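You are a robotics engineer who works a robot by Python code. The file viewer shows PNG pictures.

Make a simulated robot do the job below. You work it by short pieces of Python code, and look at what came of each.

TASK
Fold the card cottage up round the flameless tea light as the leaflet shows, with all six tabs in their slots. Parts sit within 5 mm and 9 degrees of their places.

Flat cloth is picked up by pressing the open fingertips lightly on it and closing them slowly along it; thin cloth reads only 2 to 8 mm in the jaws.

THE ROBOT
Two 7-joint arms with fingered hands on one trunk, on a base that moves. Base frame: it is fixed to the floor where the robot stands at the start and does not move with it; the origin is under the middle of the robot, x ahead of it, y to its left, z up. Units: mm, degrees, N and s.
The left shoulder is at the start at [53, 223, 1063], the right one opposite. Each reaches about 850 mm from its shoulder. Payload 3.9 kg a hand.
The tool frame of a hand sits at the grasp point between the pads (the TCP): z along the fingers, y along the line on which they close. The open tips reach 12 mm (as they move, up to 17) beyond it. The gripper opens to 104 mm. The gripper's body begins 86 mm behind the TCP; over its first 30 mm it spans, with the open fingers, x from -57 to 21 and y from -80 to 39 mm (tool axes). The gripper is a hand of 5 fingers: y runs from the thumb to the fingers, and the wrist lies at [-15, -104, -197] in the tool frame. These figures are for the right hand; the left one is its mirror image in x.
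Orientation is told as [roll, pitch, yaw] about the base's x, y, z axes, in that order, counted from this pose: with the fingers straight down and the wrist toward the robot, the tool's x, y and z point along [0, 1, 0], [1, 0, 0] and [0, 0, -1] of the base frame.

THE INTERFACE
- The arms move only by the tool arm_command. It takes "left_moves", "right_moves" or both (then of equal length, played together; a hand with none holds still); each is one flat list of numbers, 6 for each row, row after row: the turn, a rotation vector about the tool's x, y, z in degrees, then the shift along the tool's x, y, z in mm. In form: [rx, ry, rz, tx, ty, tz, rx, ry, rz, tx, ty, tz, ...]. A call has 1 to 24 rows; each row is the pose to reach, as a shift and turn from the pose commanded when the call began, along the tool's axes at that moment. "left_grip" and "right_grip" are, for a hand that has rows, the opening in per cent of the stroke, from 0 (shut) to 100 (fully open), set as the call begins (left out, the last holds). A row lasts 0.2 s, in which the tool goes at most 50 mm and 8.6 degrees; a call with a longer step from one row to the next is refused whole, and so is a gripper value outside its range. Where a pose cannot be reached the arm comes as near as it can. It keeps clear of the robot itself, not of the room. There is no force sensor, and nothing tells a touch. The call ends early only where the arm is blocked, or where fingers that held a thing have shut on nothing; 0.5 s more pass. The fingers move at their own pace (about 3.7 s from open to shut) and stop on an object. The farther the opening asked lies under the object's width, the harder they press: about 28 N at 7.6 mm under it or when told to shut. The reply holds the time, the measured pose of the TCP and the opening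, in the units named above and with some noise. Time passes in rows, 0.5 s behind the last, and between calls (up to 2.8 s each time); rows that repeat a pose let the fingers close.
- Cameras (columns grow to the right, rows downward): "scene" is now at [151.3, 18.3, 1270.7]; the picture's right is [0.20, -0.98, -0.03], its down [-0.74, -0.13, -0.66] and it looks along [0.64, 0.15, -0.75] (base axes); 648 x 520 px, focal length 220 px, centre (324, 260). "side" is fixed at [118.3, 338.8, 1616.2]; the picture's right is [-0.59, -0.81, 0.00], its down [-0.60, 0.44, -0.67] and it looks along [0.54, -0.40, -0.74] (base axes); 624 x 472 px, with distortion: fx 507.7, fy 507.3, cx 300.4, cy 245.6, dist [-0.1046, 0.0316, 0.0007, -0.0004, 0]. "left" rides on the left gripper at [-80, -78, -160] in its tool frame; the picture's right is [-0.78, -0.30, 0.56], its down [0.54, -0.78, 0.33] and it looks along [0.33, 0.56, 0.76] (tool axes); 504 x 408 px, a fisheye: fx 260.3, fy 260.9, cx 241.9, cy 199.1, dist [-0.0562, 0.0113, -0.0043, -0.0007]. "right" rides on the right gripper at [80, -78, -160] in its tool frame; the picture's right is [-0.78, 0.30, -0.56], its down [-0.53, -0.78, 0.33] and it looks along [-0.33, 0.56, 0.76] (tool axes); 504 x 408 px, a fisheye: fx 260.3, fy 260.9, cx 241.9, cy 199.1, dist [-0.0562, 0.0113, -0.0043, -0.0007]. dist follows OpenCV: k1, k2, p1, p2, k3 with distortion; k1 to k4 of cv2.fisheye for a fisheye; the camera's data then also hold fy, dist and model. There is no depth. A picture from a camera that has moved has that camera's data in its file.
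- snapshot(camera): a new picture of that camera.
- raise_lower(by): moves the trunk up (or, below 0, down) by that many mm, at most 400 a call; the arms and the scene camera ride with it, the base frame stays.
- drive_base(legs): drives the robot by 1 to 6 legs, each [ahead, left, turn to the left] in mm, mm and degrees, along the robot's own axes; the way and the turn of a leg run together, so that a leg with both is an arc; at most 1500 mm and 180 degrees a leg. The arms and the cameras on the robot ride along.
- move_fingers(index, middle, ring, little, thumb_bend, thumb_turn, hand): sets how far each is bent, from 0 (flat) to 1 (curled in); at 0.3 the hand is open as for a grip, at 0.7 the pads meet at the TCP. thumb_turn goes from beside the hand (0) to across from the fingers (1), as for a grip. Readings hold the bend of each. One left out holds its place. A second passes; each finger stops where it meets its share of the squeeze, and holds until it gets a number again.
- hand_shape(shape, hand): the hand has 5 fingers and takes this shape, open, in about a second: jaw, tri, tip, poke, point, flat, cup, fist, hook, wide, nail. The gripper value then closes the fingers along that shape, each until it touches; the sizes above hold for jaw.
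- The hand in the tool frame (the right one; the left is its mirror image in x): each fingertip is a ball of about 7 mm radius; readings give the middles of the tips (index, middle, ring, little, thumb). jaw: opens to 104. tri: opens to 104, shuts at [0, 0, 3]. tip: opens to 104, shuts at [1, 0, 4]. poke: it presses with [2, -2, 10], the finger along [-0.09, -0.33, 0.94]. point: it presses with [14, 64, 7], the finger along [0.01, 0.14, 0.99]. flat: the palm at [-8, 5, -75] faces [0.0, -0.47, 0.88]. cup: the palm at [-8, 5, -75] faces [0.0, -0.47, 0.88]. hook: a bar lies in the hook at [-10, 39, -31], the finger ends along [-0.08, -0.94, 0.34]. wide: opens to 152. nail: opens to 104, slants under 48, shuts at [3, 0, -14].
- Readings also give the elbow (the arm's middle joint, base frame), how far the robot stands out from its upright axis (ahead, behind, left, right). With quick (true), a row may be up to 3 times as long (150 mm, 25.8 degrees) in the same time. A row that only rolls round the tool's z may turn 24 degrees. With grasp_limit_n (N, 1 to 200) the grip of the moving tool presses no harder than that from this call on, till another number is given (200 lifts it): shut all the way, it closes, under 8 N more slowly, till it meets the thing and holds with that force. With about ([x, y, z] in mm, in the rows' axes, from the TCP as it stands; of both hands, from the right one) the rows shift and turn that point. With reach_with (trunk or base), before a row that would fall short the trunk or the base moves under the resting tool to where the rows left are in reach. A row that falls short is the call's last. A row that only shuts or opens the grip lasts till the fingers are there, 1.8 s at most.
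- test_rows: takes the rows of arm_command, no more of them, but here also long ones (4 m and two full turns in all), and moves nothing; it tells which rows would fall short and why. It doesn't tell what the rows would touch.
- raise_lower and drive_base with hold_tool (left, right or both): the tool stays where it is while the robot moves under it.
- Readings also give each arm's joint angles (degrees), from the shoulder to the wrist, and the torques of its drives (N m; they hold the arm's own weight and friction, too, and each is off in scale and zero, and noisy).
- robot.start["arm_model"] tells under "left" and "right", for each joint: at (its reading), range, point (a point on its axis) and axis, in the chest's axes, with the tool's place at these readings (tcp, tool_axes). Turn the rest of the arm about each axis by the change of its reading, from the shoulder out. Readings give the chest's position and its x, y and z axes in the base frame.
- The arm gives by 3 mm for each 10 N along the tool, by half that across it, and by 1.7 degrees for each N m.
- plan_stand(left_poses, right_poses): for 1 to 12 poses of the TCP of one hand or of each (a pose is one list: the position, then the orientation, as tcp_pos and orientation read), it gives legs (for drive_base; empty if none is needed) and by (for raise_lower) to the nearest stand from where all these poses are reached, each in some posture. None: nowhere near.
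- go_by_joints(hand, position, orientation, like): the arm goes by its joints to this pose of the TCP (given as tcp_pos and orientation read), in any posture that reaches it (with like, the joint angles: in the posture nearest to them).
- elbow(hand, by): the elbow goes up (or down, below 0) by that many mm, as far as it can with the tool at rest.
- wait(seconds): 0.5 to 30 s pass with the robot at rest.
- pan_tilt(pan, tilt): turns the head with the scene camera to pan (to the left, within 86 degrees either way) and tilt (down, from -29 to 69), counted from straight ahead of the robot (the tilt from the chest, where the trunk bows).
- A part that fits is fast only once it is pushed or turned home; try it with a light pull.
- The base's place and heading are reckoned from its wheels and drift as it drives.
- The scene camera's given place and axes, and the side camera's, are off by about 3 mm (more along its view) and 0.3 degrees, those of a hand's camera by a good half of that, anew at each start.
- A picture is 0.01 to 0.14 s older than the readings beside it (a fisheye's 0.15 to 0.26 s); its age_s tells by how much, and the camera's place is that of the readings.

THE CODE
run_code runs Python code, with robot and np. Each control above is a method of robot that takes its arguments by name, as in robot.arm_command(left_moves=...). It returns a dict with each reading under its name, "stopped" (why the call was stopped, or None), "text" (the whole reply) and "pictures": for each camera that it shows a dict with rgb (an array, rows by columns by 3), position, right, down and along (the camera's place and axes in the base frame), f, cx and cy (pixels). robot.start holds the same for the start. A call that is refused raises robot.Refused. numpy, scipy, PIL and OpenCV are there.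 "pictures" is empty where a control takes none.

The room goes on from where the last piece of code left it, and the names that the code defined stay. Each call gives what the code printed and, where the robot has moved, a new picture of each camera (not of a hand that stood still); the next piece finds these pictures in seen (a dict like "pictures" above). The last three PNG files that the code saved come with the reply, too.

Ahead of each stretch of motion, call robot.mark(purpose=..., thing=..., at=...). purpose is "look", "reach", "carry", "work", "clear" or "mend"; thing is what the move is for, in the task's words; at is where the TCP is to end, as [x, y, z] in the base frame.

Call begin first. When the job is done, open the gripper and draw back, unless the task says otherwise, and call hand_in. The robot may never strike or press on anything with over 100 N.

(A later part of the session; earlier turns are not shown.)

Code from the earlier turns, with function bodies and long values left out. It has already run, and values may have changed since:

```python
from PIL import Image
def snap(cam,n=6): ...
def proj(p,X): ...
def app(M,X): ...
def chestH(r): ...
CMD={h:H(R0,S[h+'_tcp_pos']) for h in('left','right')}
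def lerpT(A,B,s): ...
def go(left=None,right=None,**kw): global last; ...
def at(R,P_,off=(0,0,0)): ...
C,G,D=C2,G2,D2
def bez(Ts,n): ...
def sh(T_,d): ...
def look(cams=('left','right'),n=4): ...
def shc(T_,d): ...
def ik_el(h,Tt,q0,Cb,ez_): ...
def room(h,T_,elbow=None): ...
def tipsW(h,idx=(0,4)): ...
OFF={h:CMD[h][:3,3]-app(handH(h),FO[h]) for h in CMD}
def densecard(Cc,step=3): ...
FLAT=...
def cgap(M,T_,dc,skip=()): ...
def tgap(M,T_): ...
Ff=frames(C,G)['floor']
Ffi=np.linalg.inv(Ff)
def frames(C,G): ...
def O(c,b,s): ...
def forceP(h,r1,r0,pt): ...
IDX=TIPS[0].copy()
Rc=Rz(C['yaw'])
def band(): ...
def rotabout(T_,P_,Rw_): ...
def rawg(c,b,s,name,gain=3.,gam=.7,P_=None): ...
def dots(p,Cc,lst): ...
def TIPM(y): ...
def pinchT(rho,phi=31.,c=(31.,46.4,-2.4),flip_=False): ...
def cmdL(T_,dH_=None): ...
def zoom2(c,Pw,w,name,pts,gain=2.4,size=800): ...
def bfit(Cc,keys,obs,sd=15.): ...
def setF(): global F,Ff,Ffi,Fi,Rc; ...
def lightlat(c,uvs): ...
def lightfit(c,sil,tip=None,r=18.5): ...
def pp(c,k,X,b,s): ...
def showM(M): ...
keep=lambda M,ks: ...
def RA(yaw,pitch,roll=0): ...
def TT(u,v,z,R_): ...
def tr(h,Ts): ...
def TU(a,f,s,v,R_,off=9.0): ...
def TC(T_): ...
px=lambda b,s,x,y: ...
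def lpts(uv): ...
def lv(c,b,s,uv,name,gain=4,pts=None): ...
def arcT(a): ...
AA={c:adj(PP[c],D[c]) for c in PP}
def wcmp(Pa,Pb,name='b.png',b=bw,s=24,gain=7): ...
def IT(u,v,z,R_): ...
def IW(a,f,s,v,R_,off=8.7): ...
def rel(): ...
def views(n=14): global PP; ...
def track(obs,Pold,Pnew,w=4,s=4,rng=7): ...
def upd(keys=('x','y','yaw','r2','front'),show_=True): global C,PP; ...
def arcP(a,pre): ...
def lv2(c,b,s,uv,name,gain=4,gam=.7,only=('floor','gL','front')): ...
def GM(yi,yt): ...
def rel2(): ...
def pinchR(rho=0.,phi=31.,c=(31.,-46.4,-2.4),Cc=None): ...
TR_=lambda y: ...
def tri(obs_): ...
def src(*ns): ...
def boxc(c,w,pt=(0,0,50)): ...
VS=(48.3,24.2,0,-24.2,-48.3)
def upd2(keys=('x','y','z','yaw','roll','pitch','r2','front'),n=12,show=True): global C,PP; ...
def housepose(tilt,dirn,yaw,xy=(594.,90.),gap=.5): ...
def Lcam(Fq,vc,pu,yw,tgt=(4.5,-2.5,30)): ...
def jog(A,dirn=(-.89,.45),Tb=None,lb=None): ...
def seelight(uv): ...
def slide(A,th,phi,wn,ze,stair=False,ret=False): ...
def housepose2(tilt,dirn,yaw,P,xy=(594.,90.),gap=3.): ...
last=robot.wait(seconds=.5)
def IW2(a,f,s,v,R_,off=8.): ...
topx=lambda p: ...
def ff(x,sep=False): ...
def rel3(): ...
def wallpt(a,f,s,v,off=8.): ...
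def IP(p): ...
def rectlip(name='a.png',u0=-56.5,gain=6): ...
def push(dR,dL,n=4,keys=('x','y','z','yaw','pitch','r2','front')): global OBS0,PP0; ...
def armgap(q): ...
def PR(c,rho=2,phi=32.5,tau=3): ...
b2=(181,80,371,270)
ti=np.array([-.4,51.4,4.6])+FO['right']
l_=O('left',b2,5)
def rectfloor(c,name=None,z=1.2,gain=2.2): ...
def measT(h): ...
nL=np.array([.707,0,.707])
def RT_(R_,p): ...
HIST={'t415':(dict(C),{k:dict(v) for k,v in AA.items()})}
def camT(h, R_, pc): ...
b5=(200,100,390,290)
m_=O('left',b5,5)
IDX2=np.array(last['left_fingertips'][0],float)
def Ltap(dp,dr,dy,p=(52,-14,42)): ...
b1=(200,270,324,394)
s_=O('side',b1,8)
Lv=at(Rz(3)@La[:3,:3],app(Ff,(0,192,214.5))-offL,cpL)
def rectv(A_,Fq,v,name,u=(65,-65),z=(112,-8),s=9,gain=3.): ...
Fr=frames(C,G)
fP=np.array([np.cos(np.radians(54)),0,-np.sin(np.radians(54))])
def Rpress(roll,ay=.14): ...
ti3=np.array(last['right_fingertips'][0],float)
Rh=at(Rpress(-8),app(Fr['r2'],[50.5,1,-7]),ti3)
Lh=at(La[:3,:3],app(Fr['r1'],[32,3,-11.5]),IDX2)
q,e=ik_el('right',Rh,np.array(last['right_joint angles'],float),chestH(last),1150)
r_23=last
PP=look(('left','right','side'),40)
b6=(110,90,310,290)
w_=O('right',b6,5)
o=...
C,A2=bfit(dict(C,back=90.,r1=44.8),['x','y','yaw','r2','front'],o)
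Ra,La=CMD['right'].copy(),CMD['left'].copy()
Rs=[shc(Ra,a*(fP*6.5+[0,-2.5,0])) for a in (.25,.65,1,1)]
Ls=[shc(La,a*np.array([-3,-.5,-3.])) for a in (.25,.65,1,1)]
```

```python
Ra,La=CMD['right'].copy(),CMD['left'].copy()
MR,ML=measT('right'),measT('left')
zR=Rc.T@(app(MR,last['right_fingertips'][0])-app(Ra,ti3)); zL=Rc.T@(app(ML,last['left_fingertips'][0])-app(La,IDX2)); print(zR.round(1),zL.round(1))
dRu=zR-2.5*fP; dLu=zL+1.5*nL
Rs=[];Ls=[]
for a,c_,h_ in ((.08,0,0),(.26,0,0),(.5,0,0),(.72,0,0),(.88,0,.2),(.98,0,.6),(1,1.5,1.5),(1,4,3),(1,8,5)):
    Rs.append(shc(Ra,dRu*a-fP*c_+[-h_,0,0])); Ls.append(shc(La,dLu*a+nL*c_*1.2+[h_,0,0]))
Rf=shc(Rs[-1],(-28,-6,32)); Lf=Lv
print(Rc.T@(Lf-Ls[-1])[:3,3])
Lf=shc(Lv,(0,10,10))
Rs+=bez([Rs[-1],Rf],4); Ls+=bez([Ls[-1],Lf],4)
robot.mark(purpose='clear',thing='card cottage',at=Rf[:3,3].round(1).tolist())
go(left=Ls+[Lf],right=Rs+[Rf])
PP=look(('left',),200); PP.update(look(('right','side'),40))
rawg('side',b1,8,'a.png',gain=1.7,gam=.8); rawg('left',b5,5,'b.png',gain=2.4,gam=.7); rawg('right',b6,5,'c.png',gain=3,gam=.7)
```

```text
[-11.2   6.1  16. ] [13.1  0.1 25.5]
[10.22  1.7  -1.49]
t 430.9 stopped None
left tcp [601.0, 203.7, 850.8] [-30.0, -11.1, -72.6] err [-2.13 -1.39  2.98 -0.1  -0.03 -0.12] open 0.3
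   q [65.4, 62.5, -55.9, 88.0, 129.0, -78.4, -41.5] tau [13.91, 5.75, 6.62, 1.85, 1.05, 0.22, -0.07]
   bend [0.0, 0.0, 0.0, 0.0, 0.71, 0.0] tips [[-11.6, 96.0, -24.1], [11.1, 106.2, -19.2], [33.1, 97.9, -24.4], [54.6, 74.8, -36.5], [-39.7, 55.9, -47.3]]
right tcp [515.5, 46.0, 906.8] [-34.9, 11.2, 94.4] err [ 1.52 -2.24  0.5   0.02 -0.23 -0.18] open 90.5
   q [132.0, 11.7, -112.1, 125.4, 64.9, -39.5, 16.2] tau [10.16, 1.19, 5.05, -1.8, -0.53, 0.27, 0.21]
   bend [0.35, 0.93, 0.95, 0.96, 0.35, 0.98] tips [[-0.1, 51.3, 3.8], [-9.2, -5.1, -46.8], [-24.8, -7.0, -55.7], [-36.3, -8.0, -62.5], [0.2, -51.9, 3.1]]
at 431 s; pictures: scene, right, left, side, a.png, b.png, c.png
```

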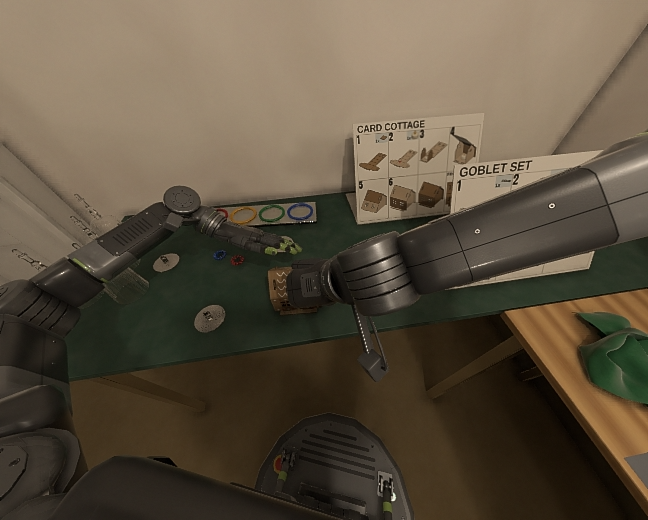

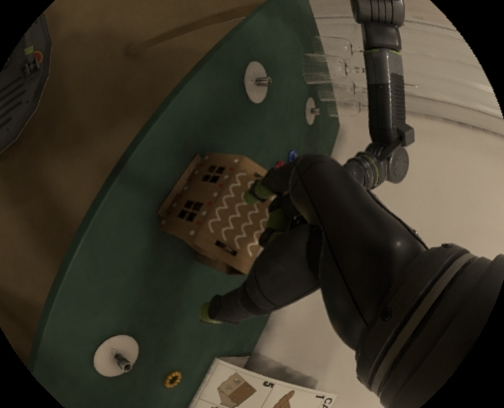

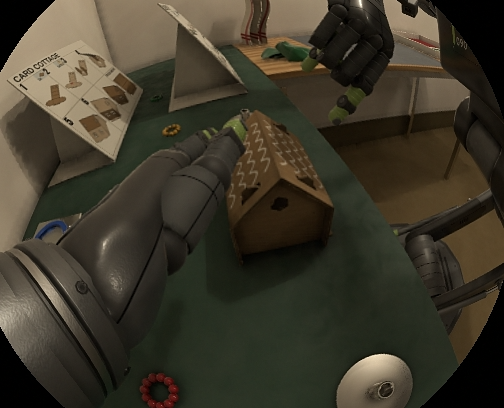

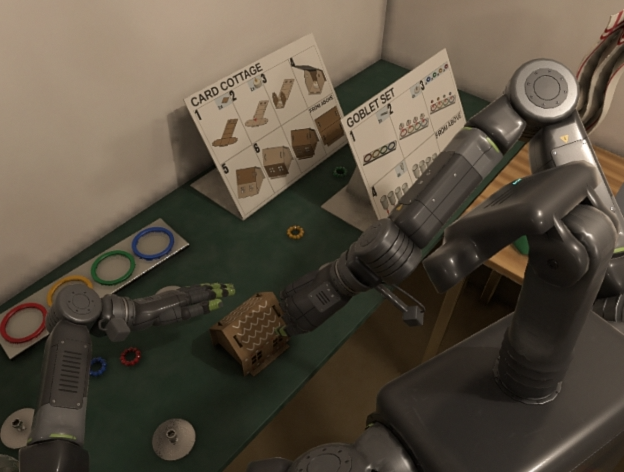

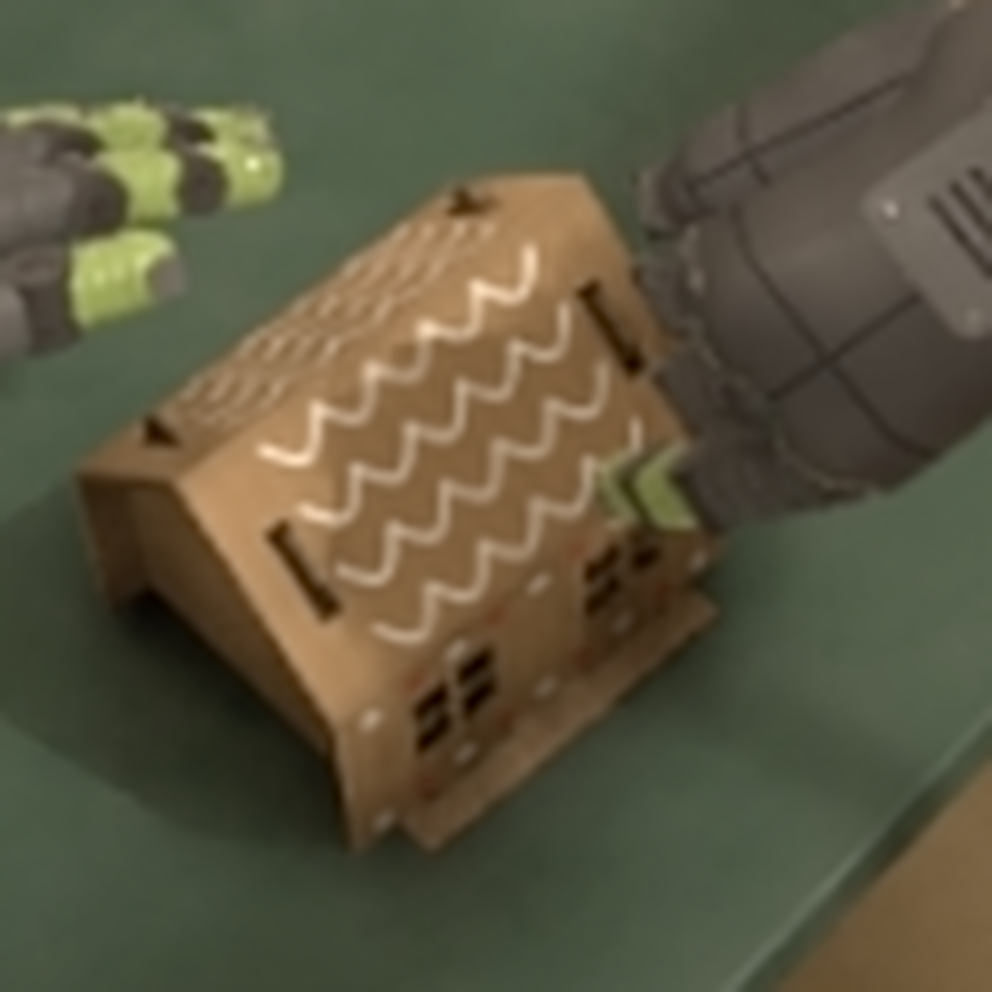

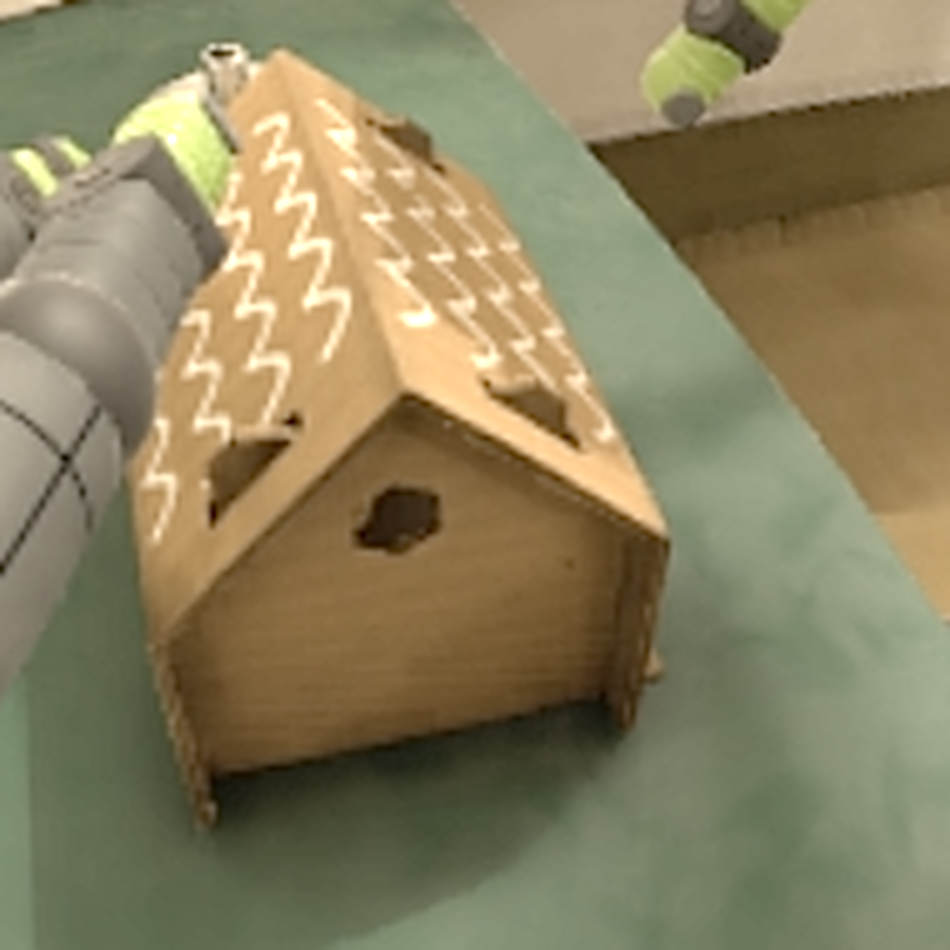

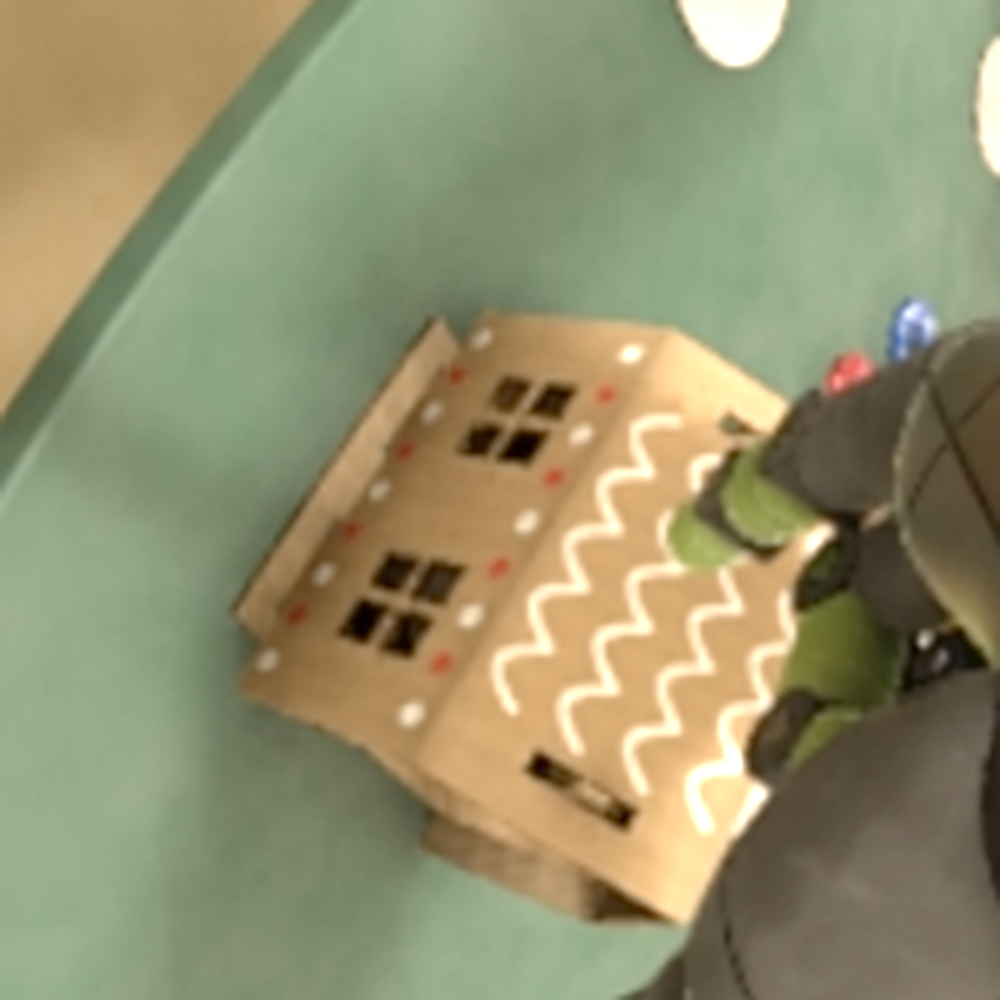

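```python
o=[s_('front',[6.7,v,-1.2],*p) for v,p in zip(VS,[(371,717),(457,649),(540,583)])]+[s_('front',[52.8,v,-1.2],*p) for v,p in zip(VS,[(384,818),(466,751),(546,686),(622,622),(699,560)])]
o+=[s_('floor',[-56.5,44.2,1.2],431,853),s_('floor',[-56.5,-44.2,1.2],724,613),s_('r2',[0,-57.5,-1.2],581,176),s_('r2',[0,57.5,-1.2],174,482),s_('r1',[0,57.5,-1.2],75,470)]
o+=[w_('front',[52.8,v,-1.2],*p) for v,p in zip(VS,[(481,338),(432,411),(379,490),(323,573),(267,660)])]
o+=[w_('front',[6.7,v,-1.2],*p) for v,p in zip(VS,[(630,353),(581,434),(527,521),(470,616),(412,714)])]+[w_('floor',[-56.5,44.2,1.2],441,315),w_('floor',[-56.5,-44.2,1.2],233,610)]
o+=[m_('front',[58.6,57.5,0],623,734),m_('r2',[62.3,57.5,0],667,540),m_('r2',[0,-57.5,-1.2],279,46),m_('r2',[0,57.5,0],405,393),m_('r1',[0,57.5,0],156,645),m_('back',[0,57.5,0],207,829),m_('gL',[66.3,0,-1.2],398,518),m_('floor',[-56.5,44.2,1.2],664,671)]
C,A2=bfit(C,['x','y','yaw','back','r1','r2','front'],o); setF(); AA.update(A2); OBS0=o; PP0=PP
HIST['t431']=(dict(C),{k:dict(v) for k,v in AA.items()})
print(app(Ffi,AA['left']['position']),app(Ffi,AA['right']['position']),app(Ffi@frames(C,G)['front'],[61.5,0,1.2]))
bw=(267,191,291,215); lv2('left',bw,27,(1,.5),'a.png'); rectv(AA['left'],Ff,57.5,'b.png')
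AA['right']['rgb']=snap('right',150)['rgb']; lv2('right',(174,160,230,226),12,(1,.5),'c.png',gain=6,gam=.7,only=('front',))
```

```text
{'x': 580.6, 'y': 114.0, 'yaw': 8.4, 'back': 90.3, 'r1': 44.7, 'r2': 89.6, 'front': 46.4} [-0.1 -0.  -0.3 -0.1 -0.4 -0.2  0.1 -0.  -0.1 -0.  -0.1 -0.1  0.1 -0.1 -0.1 -0.2  0.4 -0.1 -0.5  0.   0.3  0.3  0.5  0.5 -0.3 -0.2  0.3  0.   0.  -0.   0.
 -0.1  0.3 -0.   0.3 -0.   0.3  0.   0.  -0.1  0.1  0.   0.1 -0.2 -0.2 -0.1 -1.2  0.3 -0.1  0.1  0.6 -0.  -0.4  0.2  0.1  0.2  0.4 -0.1 -0.2 -0.1 -0.  -0.6
  0.   0.2 -0.4  0.1]
[ 26.24 193.25 225.37] [-234.35 -103.96  223.81] [-42.41  -0.    -1.27]
at 431 s; pictures: a.png, b.png, c.png
```

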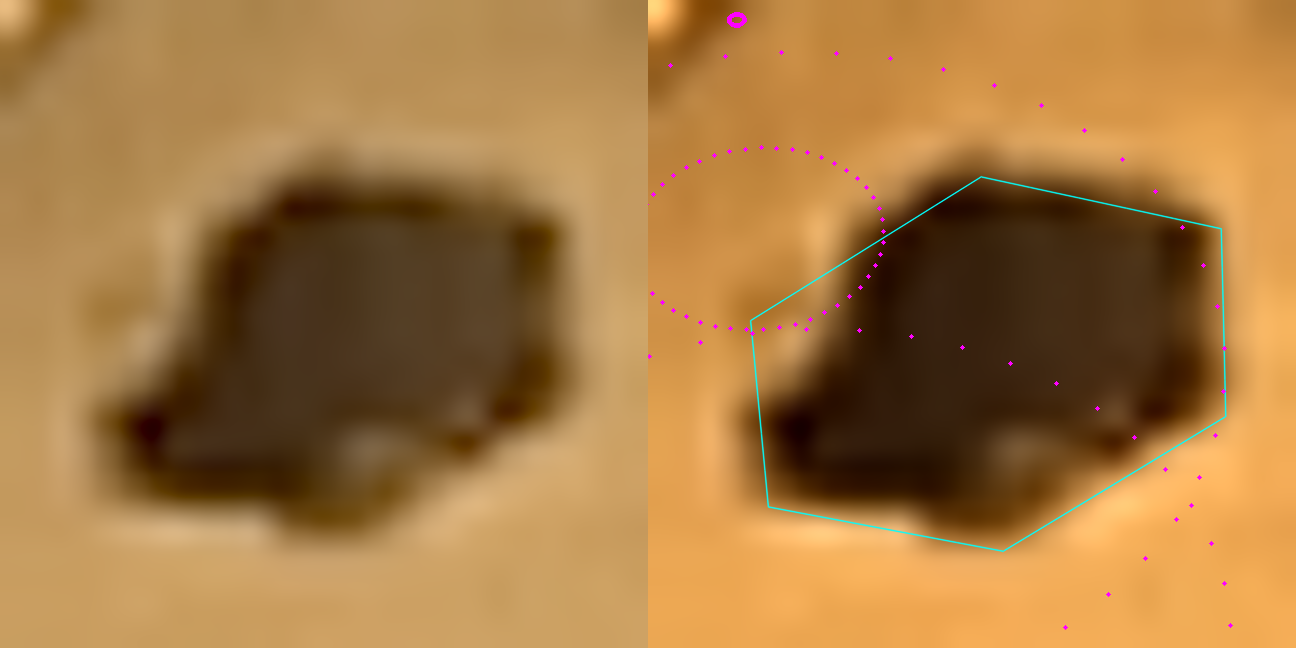

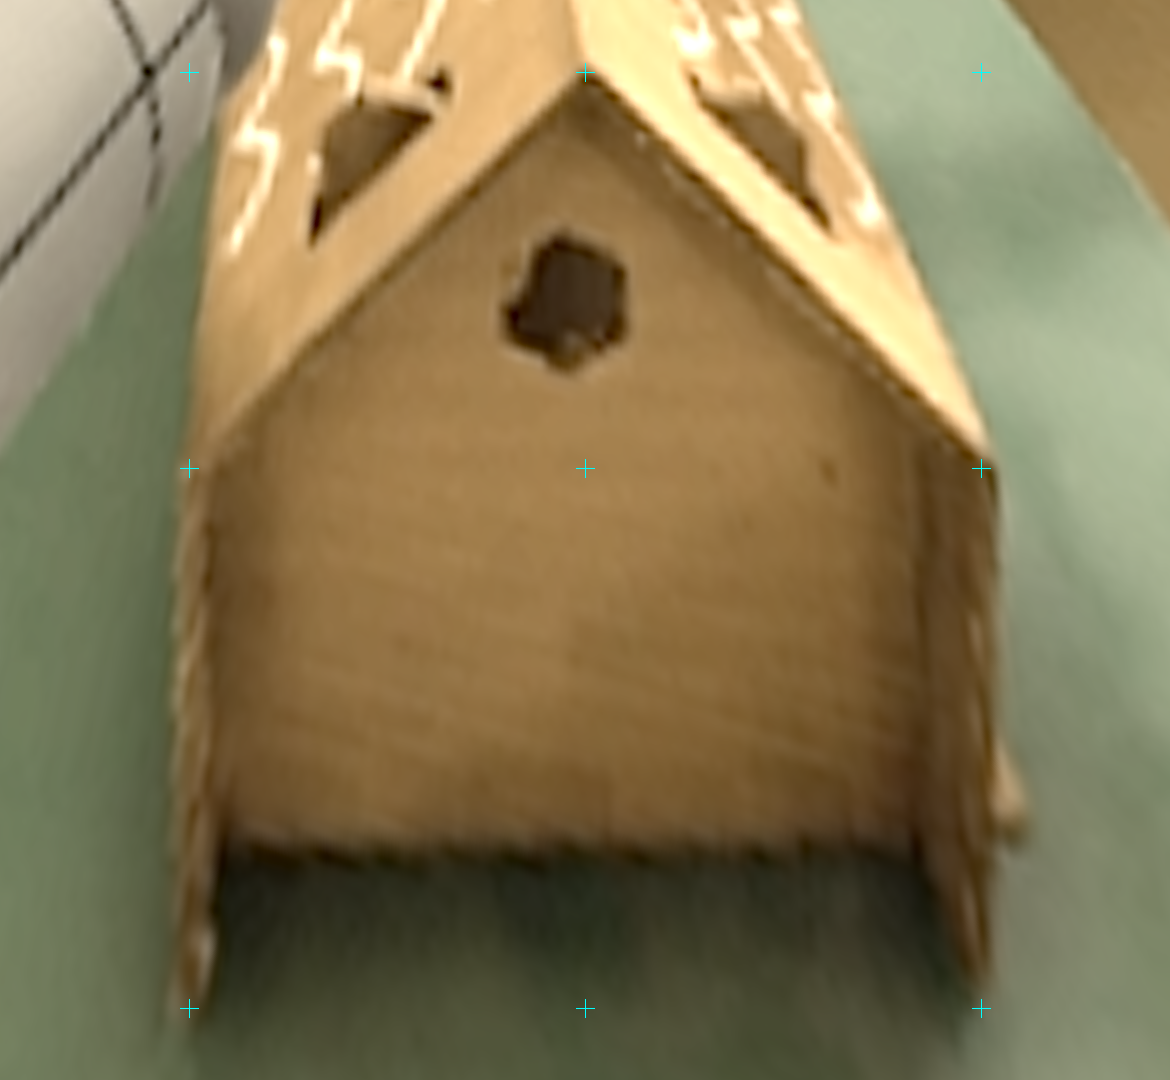

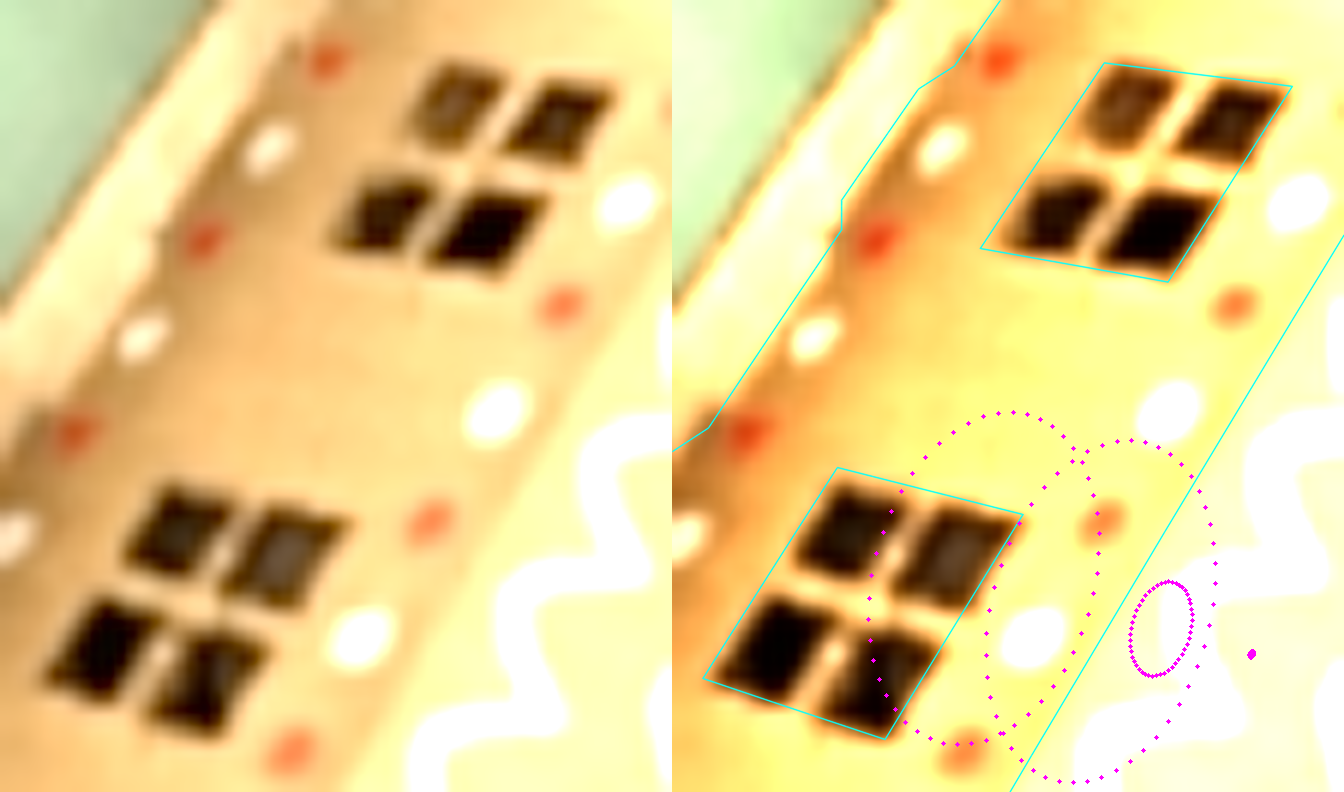

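```python
Ra,La=CMD['right'].copy(),CMD['left'].copy()
Lf=sh(La,app(Ff,(-4,212,232))-np.array(AA['left']['position'])+[-1.5,0,0]); Rf=sh(Ra,(0,-105,25))
Rs=bez([Ra,Rf],5); Ls=bez([La,Lf],5); dc=densecard(C)
print(tr('right',Rs)[:40],min(cgap(FLAT,sh(T_,-OFF['left']),dc)[0] for T_ in Ls),min(cgap(TR_(50),T_,dc)[0] for T_ in Rs),tgap(TR_(50),Rf),room('right',Rf,last['right_elbow']),last['right_elbow'])
robot.mark(purpose='clear',thing='card cottage',at=Rf[:3,3].round(1).tolist())
go(left=Ls,right=Rs,right_grip=100)
PP=look(('left',),200); PP.update(look(('right','side'),40))
rawg('side',b1,8,'a.png',gain=1.7,gam=.8); rawg('left',b2,5,'b.png',gain=2.4,gam=.7)
```

```text
every row is in reach
right fingertips a 10.0 46.5 (126, 'idx0', 153, 'thumb0') (158, 17) [421.7, -301.4, 1237.9]
t 432.4 stopped None
left tcp [568.3, 217.6, 856.5] [-30.0, -11.1, -72.6] err [-0.68 -1.63  2.05 -0.1  -0.03 -0.12] open 0.3
   q [61.8, 69.1, -54.3, 95.3, 131.7, -76.3, -41.8] tau [12.61, 6.27, 6.43, 1.04, 1.06, 0.13, -0.1]
   bend [0.0, 0.0, 0.0, 0.0, 0.71, 0.0] tips [[-11.6, 96.0, -24.1], [11.1, 106.2, -19.2], [33.1, 97.9, -24.4], [54.6, 74.8, -36.5], [-39.7, 55.9, -47.3]]
right tcp [514.8, -54.9, 932.2] [-34.9, 11.2, 94.5] err [ 0.82  1.86  0.9   0.02 -0.23 -0.08] open 91.1
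   q [139.8, 31.7, -119.4, 134.0, 75.8, -33.3, -2.7] tau [8.71, -1.79, 4.46, -2.16, -0.59, 0.51, 0.21]
   bend [0.31, 0.93, 0.95, 0.96, 0.35, 0.98] tips [[-0.7, 58.2, 2.6], [-9.2, -5.1, -46.8], [-24.8, -7.0, -55.7], [-36.3, -8.0, -62.5], [-0.2, -58.6, 0.8]]
at 565 s; pictures: scene, right, left, side, a.png, b.png
```

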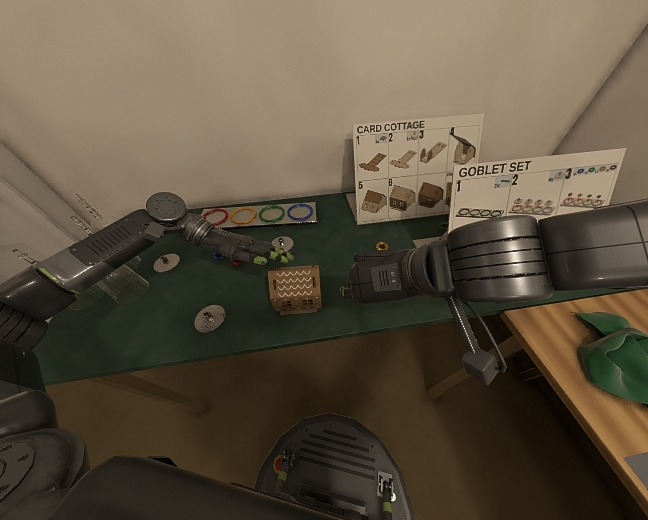

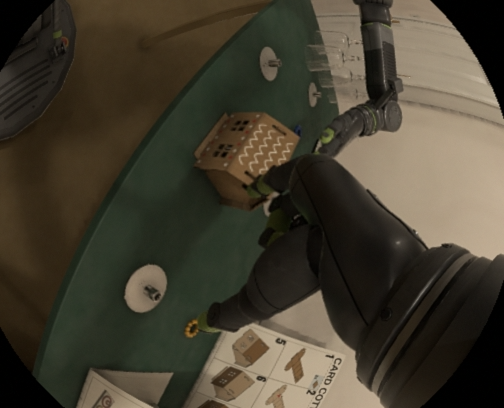

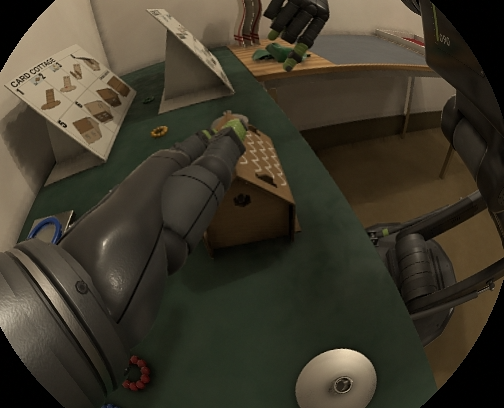

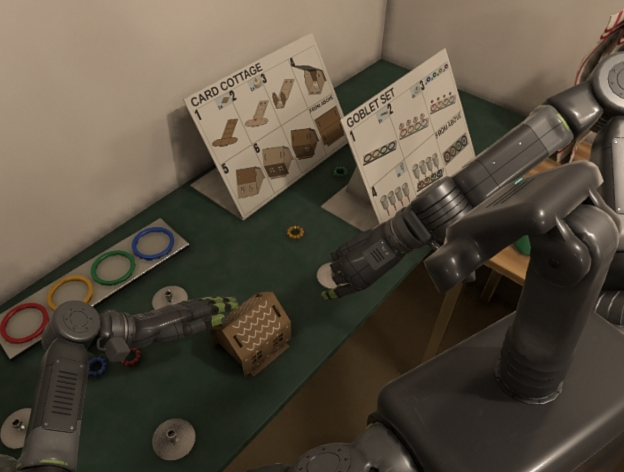

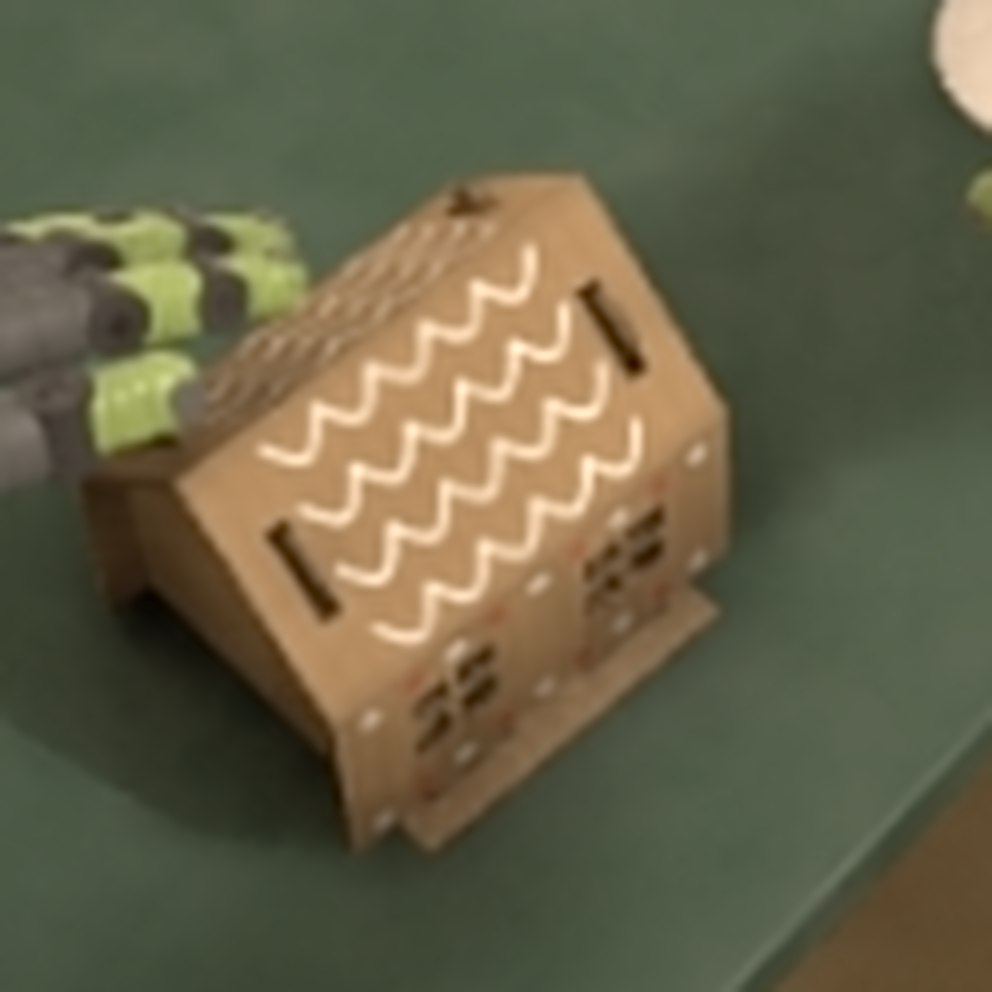

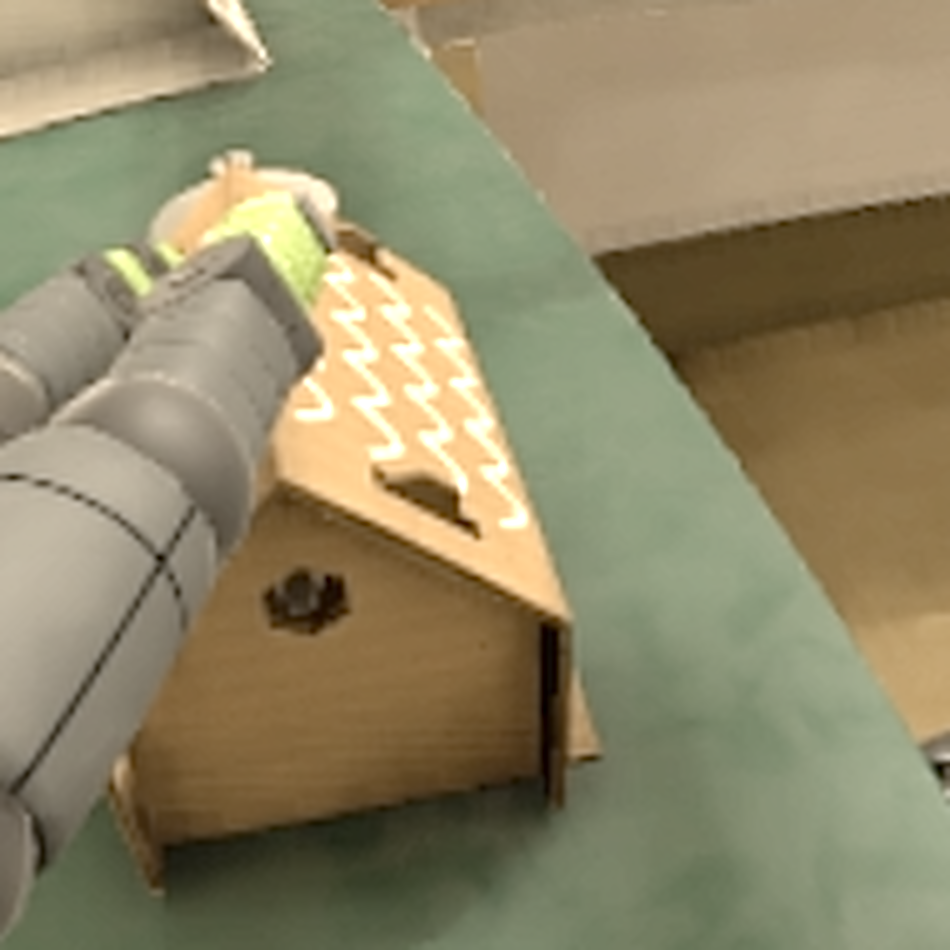

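```python
o=[x for x in track(OBS0,PP0,PP) if x[0]=='side']
o+=[l_('front',[58.6,57.5,0],557,809),l_('r2',[62.3,57.5,0],567,622),l_('r2',[0,57.5,0],281,485),l_('back',[0,57.5,0],155,895),l_('gL',[66.3,0,-1.2],305,600),l_('floor',[-56.5,44.2,1.2],603,753)]
C,A2=bfit(C,['x','y','yaw','r2','front'],o); setF(); AA.update(A2)
print(app(Ffi,AA['left']['position']))
bw=(230,188,254,212); lv2('left',bw,27,(0,0),'a.png')
print([((proj(AA['left'],app(Ff,p))-bw[:2]+.5)*27-.5).round(0) for p in ([0,0,18.2],[1,0,18.2],[0,1,18.2],[0,0,26])]); rectv(AA['left'],Ff,57.5,'b.png')
```

```text
{'x': 580.3, 'y': 114.2, 'yaw': 8.4, 'r2': 88.9, 'front': 47.7} [ 0.   0.2 -0.2  0.4 -0.2 -0.   0.1 -0.  -0.1 -0.  -0.2 -0.1  0.   0.1  0.5 -0.1 -0.   0.2  0.5  0.5 -0.8 -0.9  0.2  0.3 -0.  -0.2  0.  -0.2  0.4 -0.5  0.1
  0.5 -0.6 -0.1]
[ -4.52 211.34 231.4 ]
[array([366., 371.]), array([343., 375.]), array([369., 387.]), array([339., 242.])]
at 565 s; pictures: a.png, b.png
```

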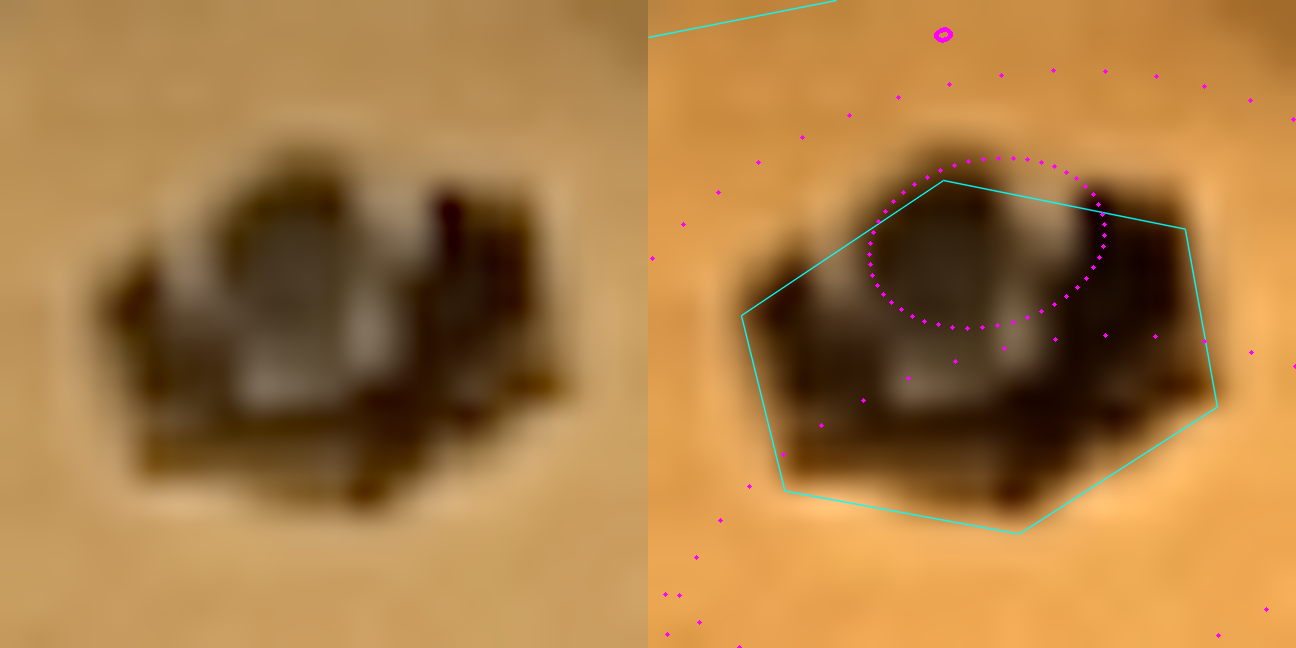

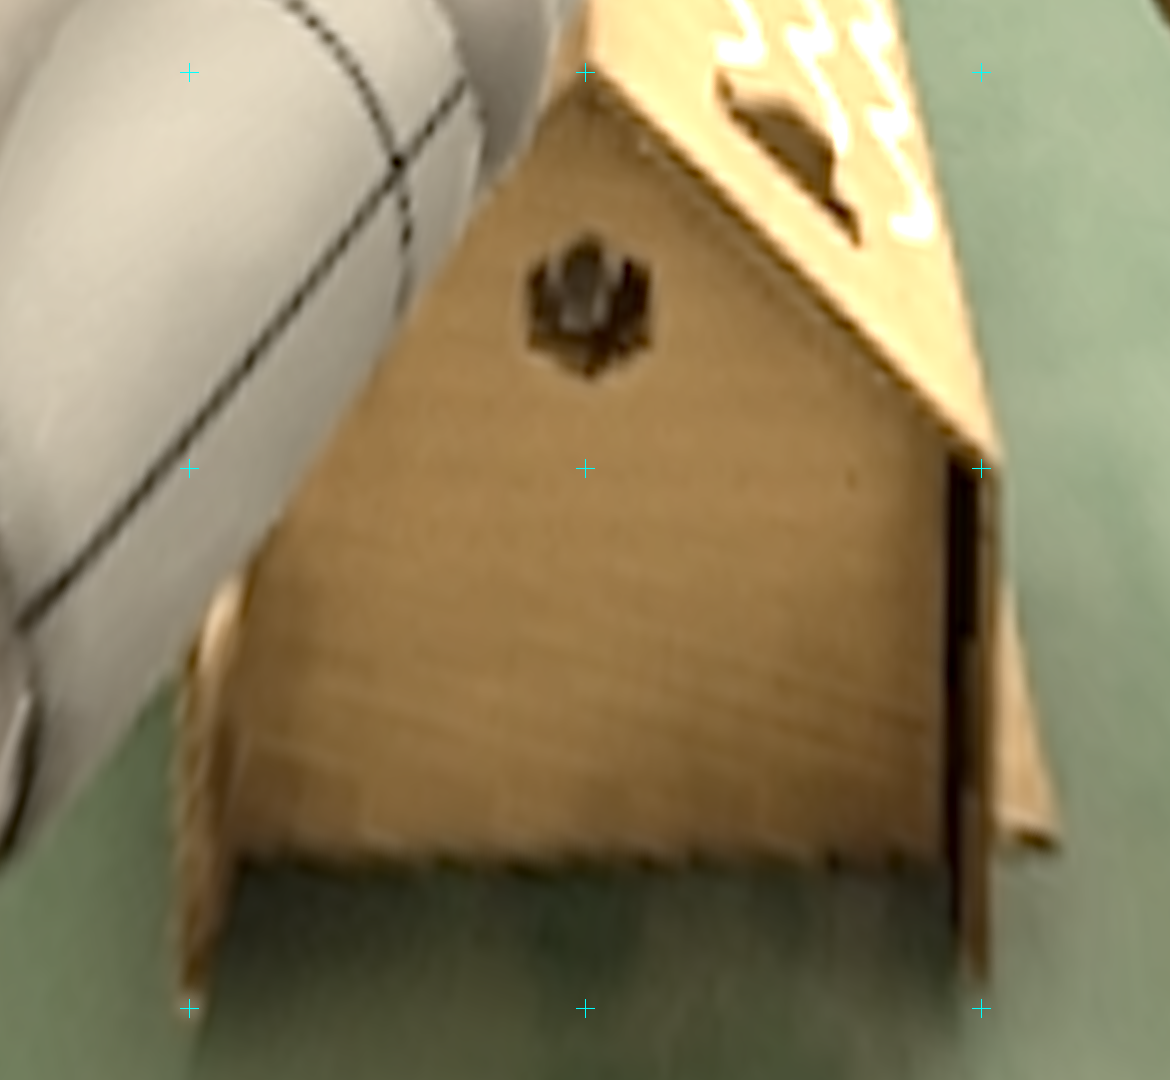

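```python
o1=[x for x in OBS0 if x[0]=='side' and x[1]=='front']; o2=track(o1,PP0,PP); print('creep px',[(b[3]-a[3]).round(2).tolist() for a in o1 for b in o2 if np.allclose(a[2],b[2])])
La=CMD['left'].copy(); Lf=sh(La,(-5,85,85)); Ls=bez([La,Lf],5)
t_=tr('left',Ls); print(t_[:40],[cgap(FLAT,sh(T_,-OFF['left']),dc)[0] for T_ in Ls],tgap(FLAT,Lf),room('left',Lf,np.array(last['left_elbow'])+[0,30,60]))
if t_.startswith('every row'):
    robot.mark(purpose='clear',thing='card cottage',at=Lf[:3,3].round(1).tolist())
    go(left=Ls)
p_=snap('side',6)
Image.fromarray(np.hstack([robot.start['pictures']['side']['rgb'],p_['rgb'].astype(np.uint8)])).save('a.png')
rawg('side',b1,8,'b.png',gain=1.7,gam=.8,P_={'side':p_})
```

```text
creep px [[0.0, 0.0], [0.0, -0.25], [0.0, 0.0], [0.0, 0.0], [0.0, 0.0], [0.0, 0.0], [0.0, -0.25]]
every row is in reach
left fingertips at [22.3, 43.0, 65.2, 85.5, 94.5] (166, 'lit0', 188, 'lit0') (136, 17)
t 569.1 stopped None
left tcp [561.6, 305.4, 941.9] [-29.9, -11.1, -72.4] err [-2.38  1.17  2.45 -0.07 -0.12  0.09] open 0.3
   q [70.5, 76.7, -51.7, 88.1, 138.7, -92.2, -42.5] tau [10.61, 6.17, 6.66, 0.82, 1.15, 0.23, -0.13]
   bend [0.0, 0.0, 0.0, 0.0, 0.71, 0.0] tips [[-11.6, 96.0, -24.1], [11.1, 106.2, -19.2], [33.1, 97.9, -24.4], [54.6, 74.8, -36.5], [-39.7, 55.9, -47.3]]
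right tcp [514.5, -55.5, 930.6] [-34.9, 11.2, 94.4] err [ 0.52  1.26 -0.7   0.02 -0.23 -0.18] open 91.1
   q [139.9, 31.8, -119.4, 134.1, 75.9, -33.3, -2.8] tau [8.97, -0.96, 4.64, -1.9, -0.46, 0.55, 0.13]
   bend [0.31, 0.93, 0.95, 0.96, 0.35, 0.98] tips [[-0.7, 58.2, 2.6], [-9.2, -5.1, -46.8], [-24.8, -7.0, -55.7], [-36.3, -8.0, -62.5], [-0.2, -58.6, 0.8]]
at 572 s; pictures: scene, left, side, a.png, b.png
```

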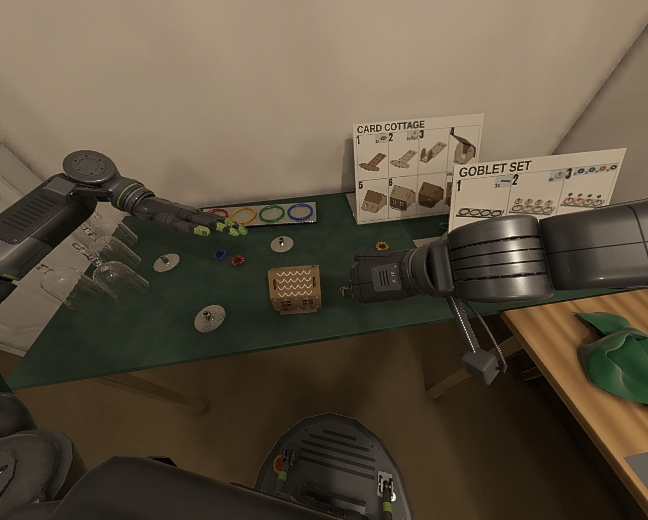

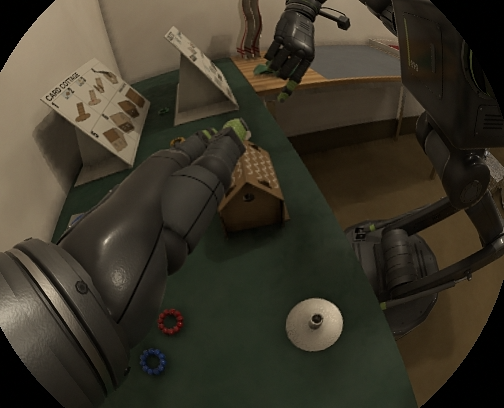

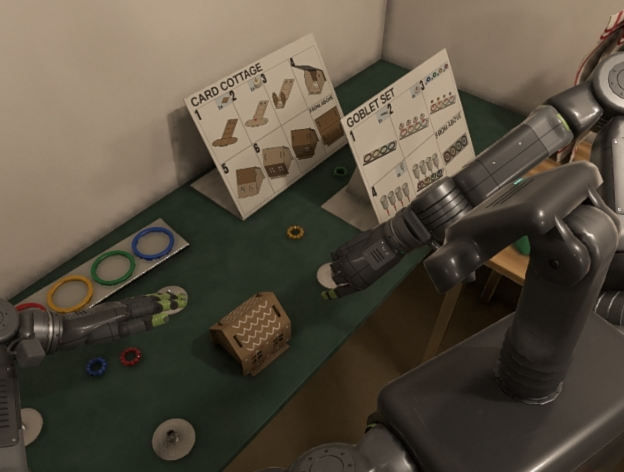

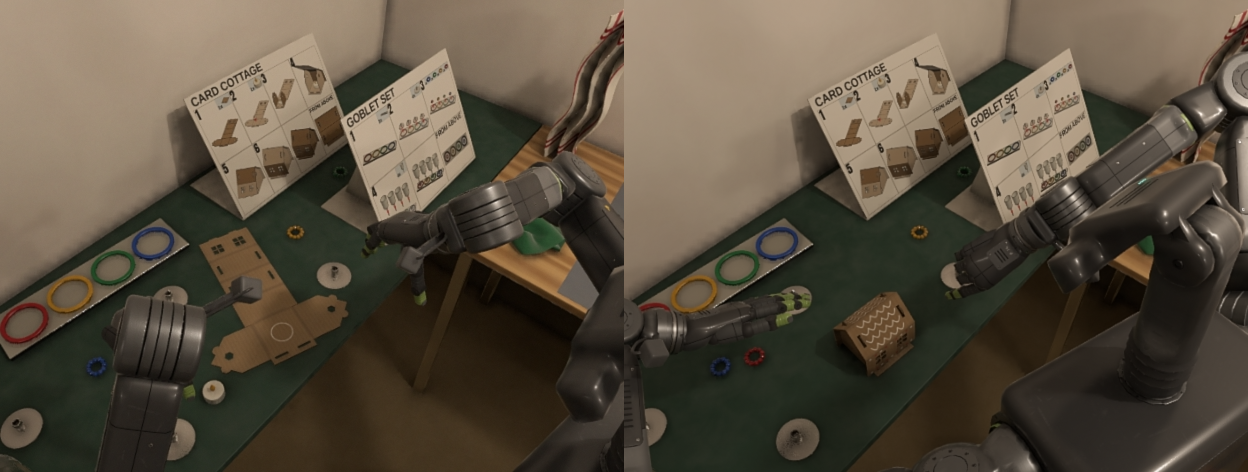

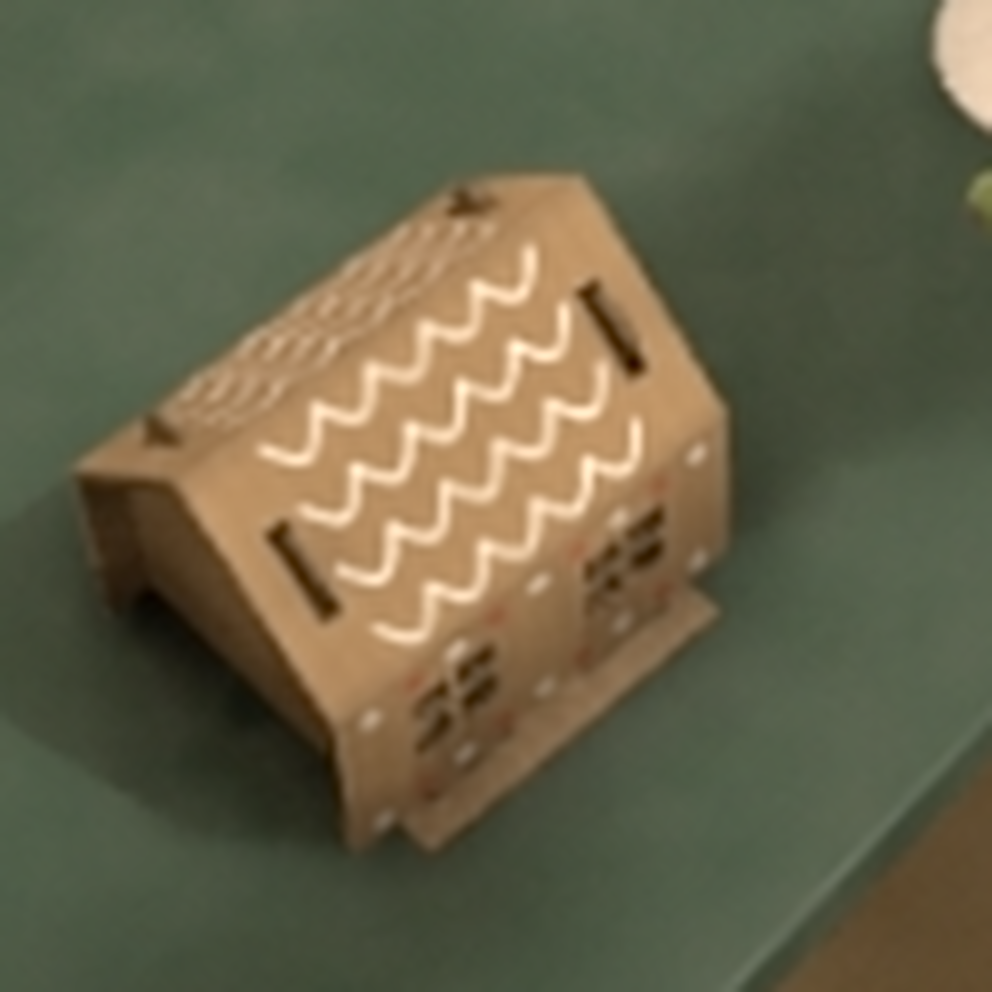

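```python
robot.mark(purpose='clear',thing='card cottage',at=CMD['left'][:3,3].round(1).tolist())
r=robot.hand_shape(shape='jaw',hand='left'); print(r['stopped'],r['left_opening'],r['right_opening'],r['left_fingertips'])
```

```text
None 96.6 91.1 [[-6.3, 61.0, 1.4], [11.2, 62.0, 3.7], [28.6, 62.9, -0.5], [45.0, 61.7, -21.9], [-7.3, -53.8, 4.6]]
at 574 s; pictures: scene, left, side
```

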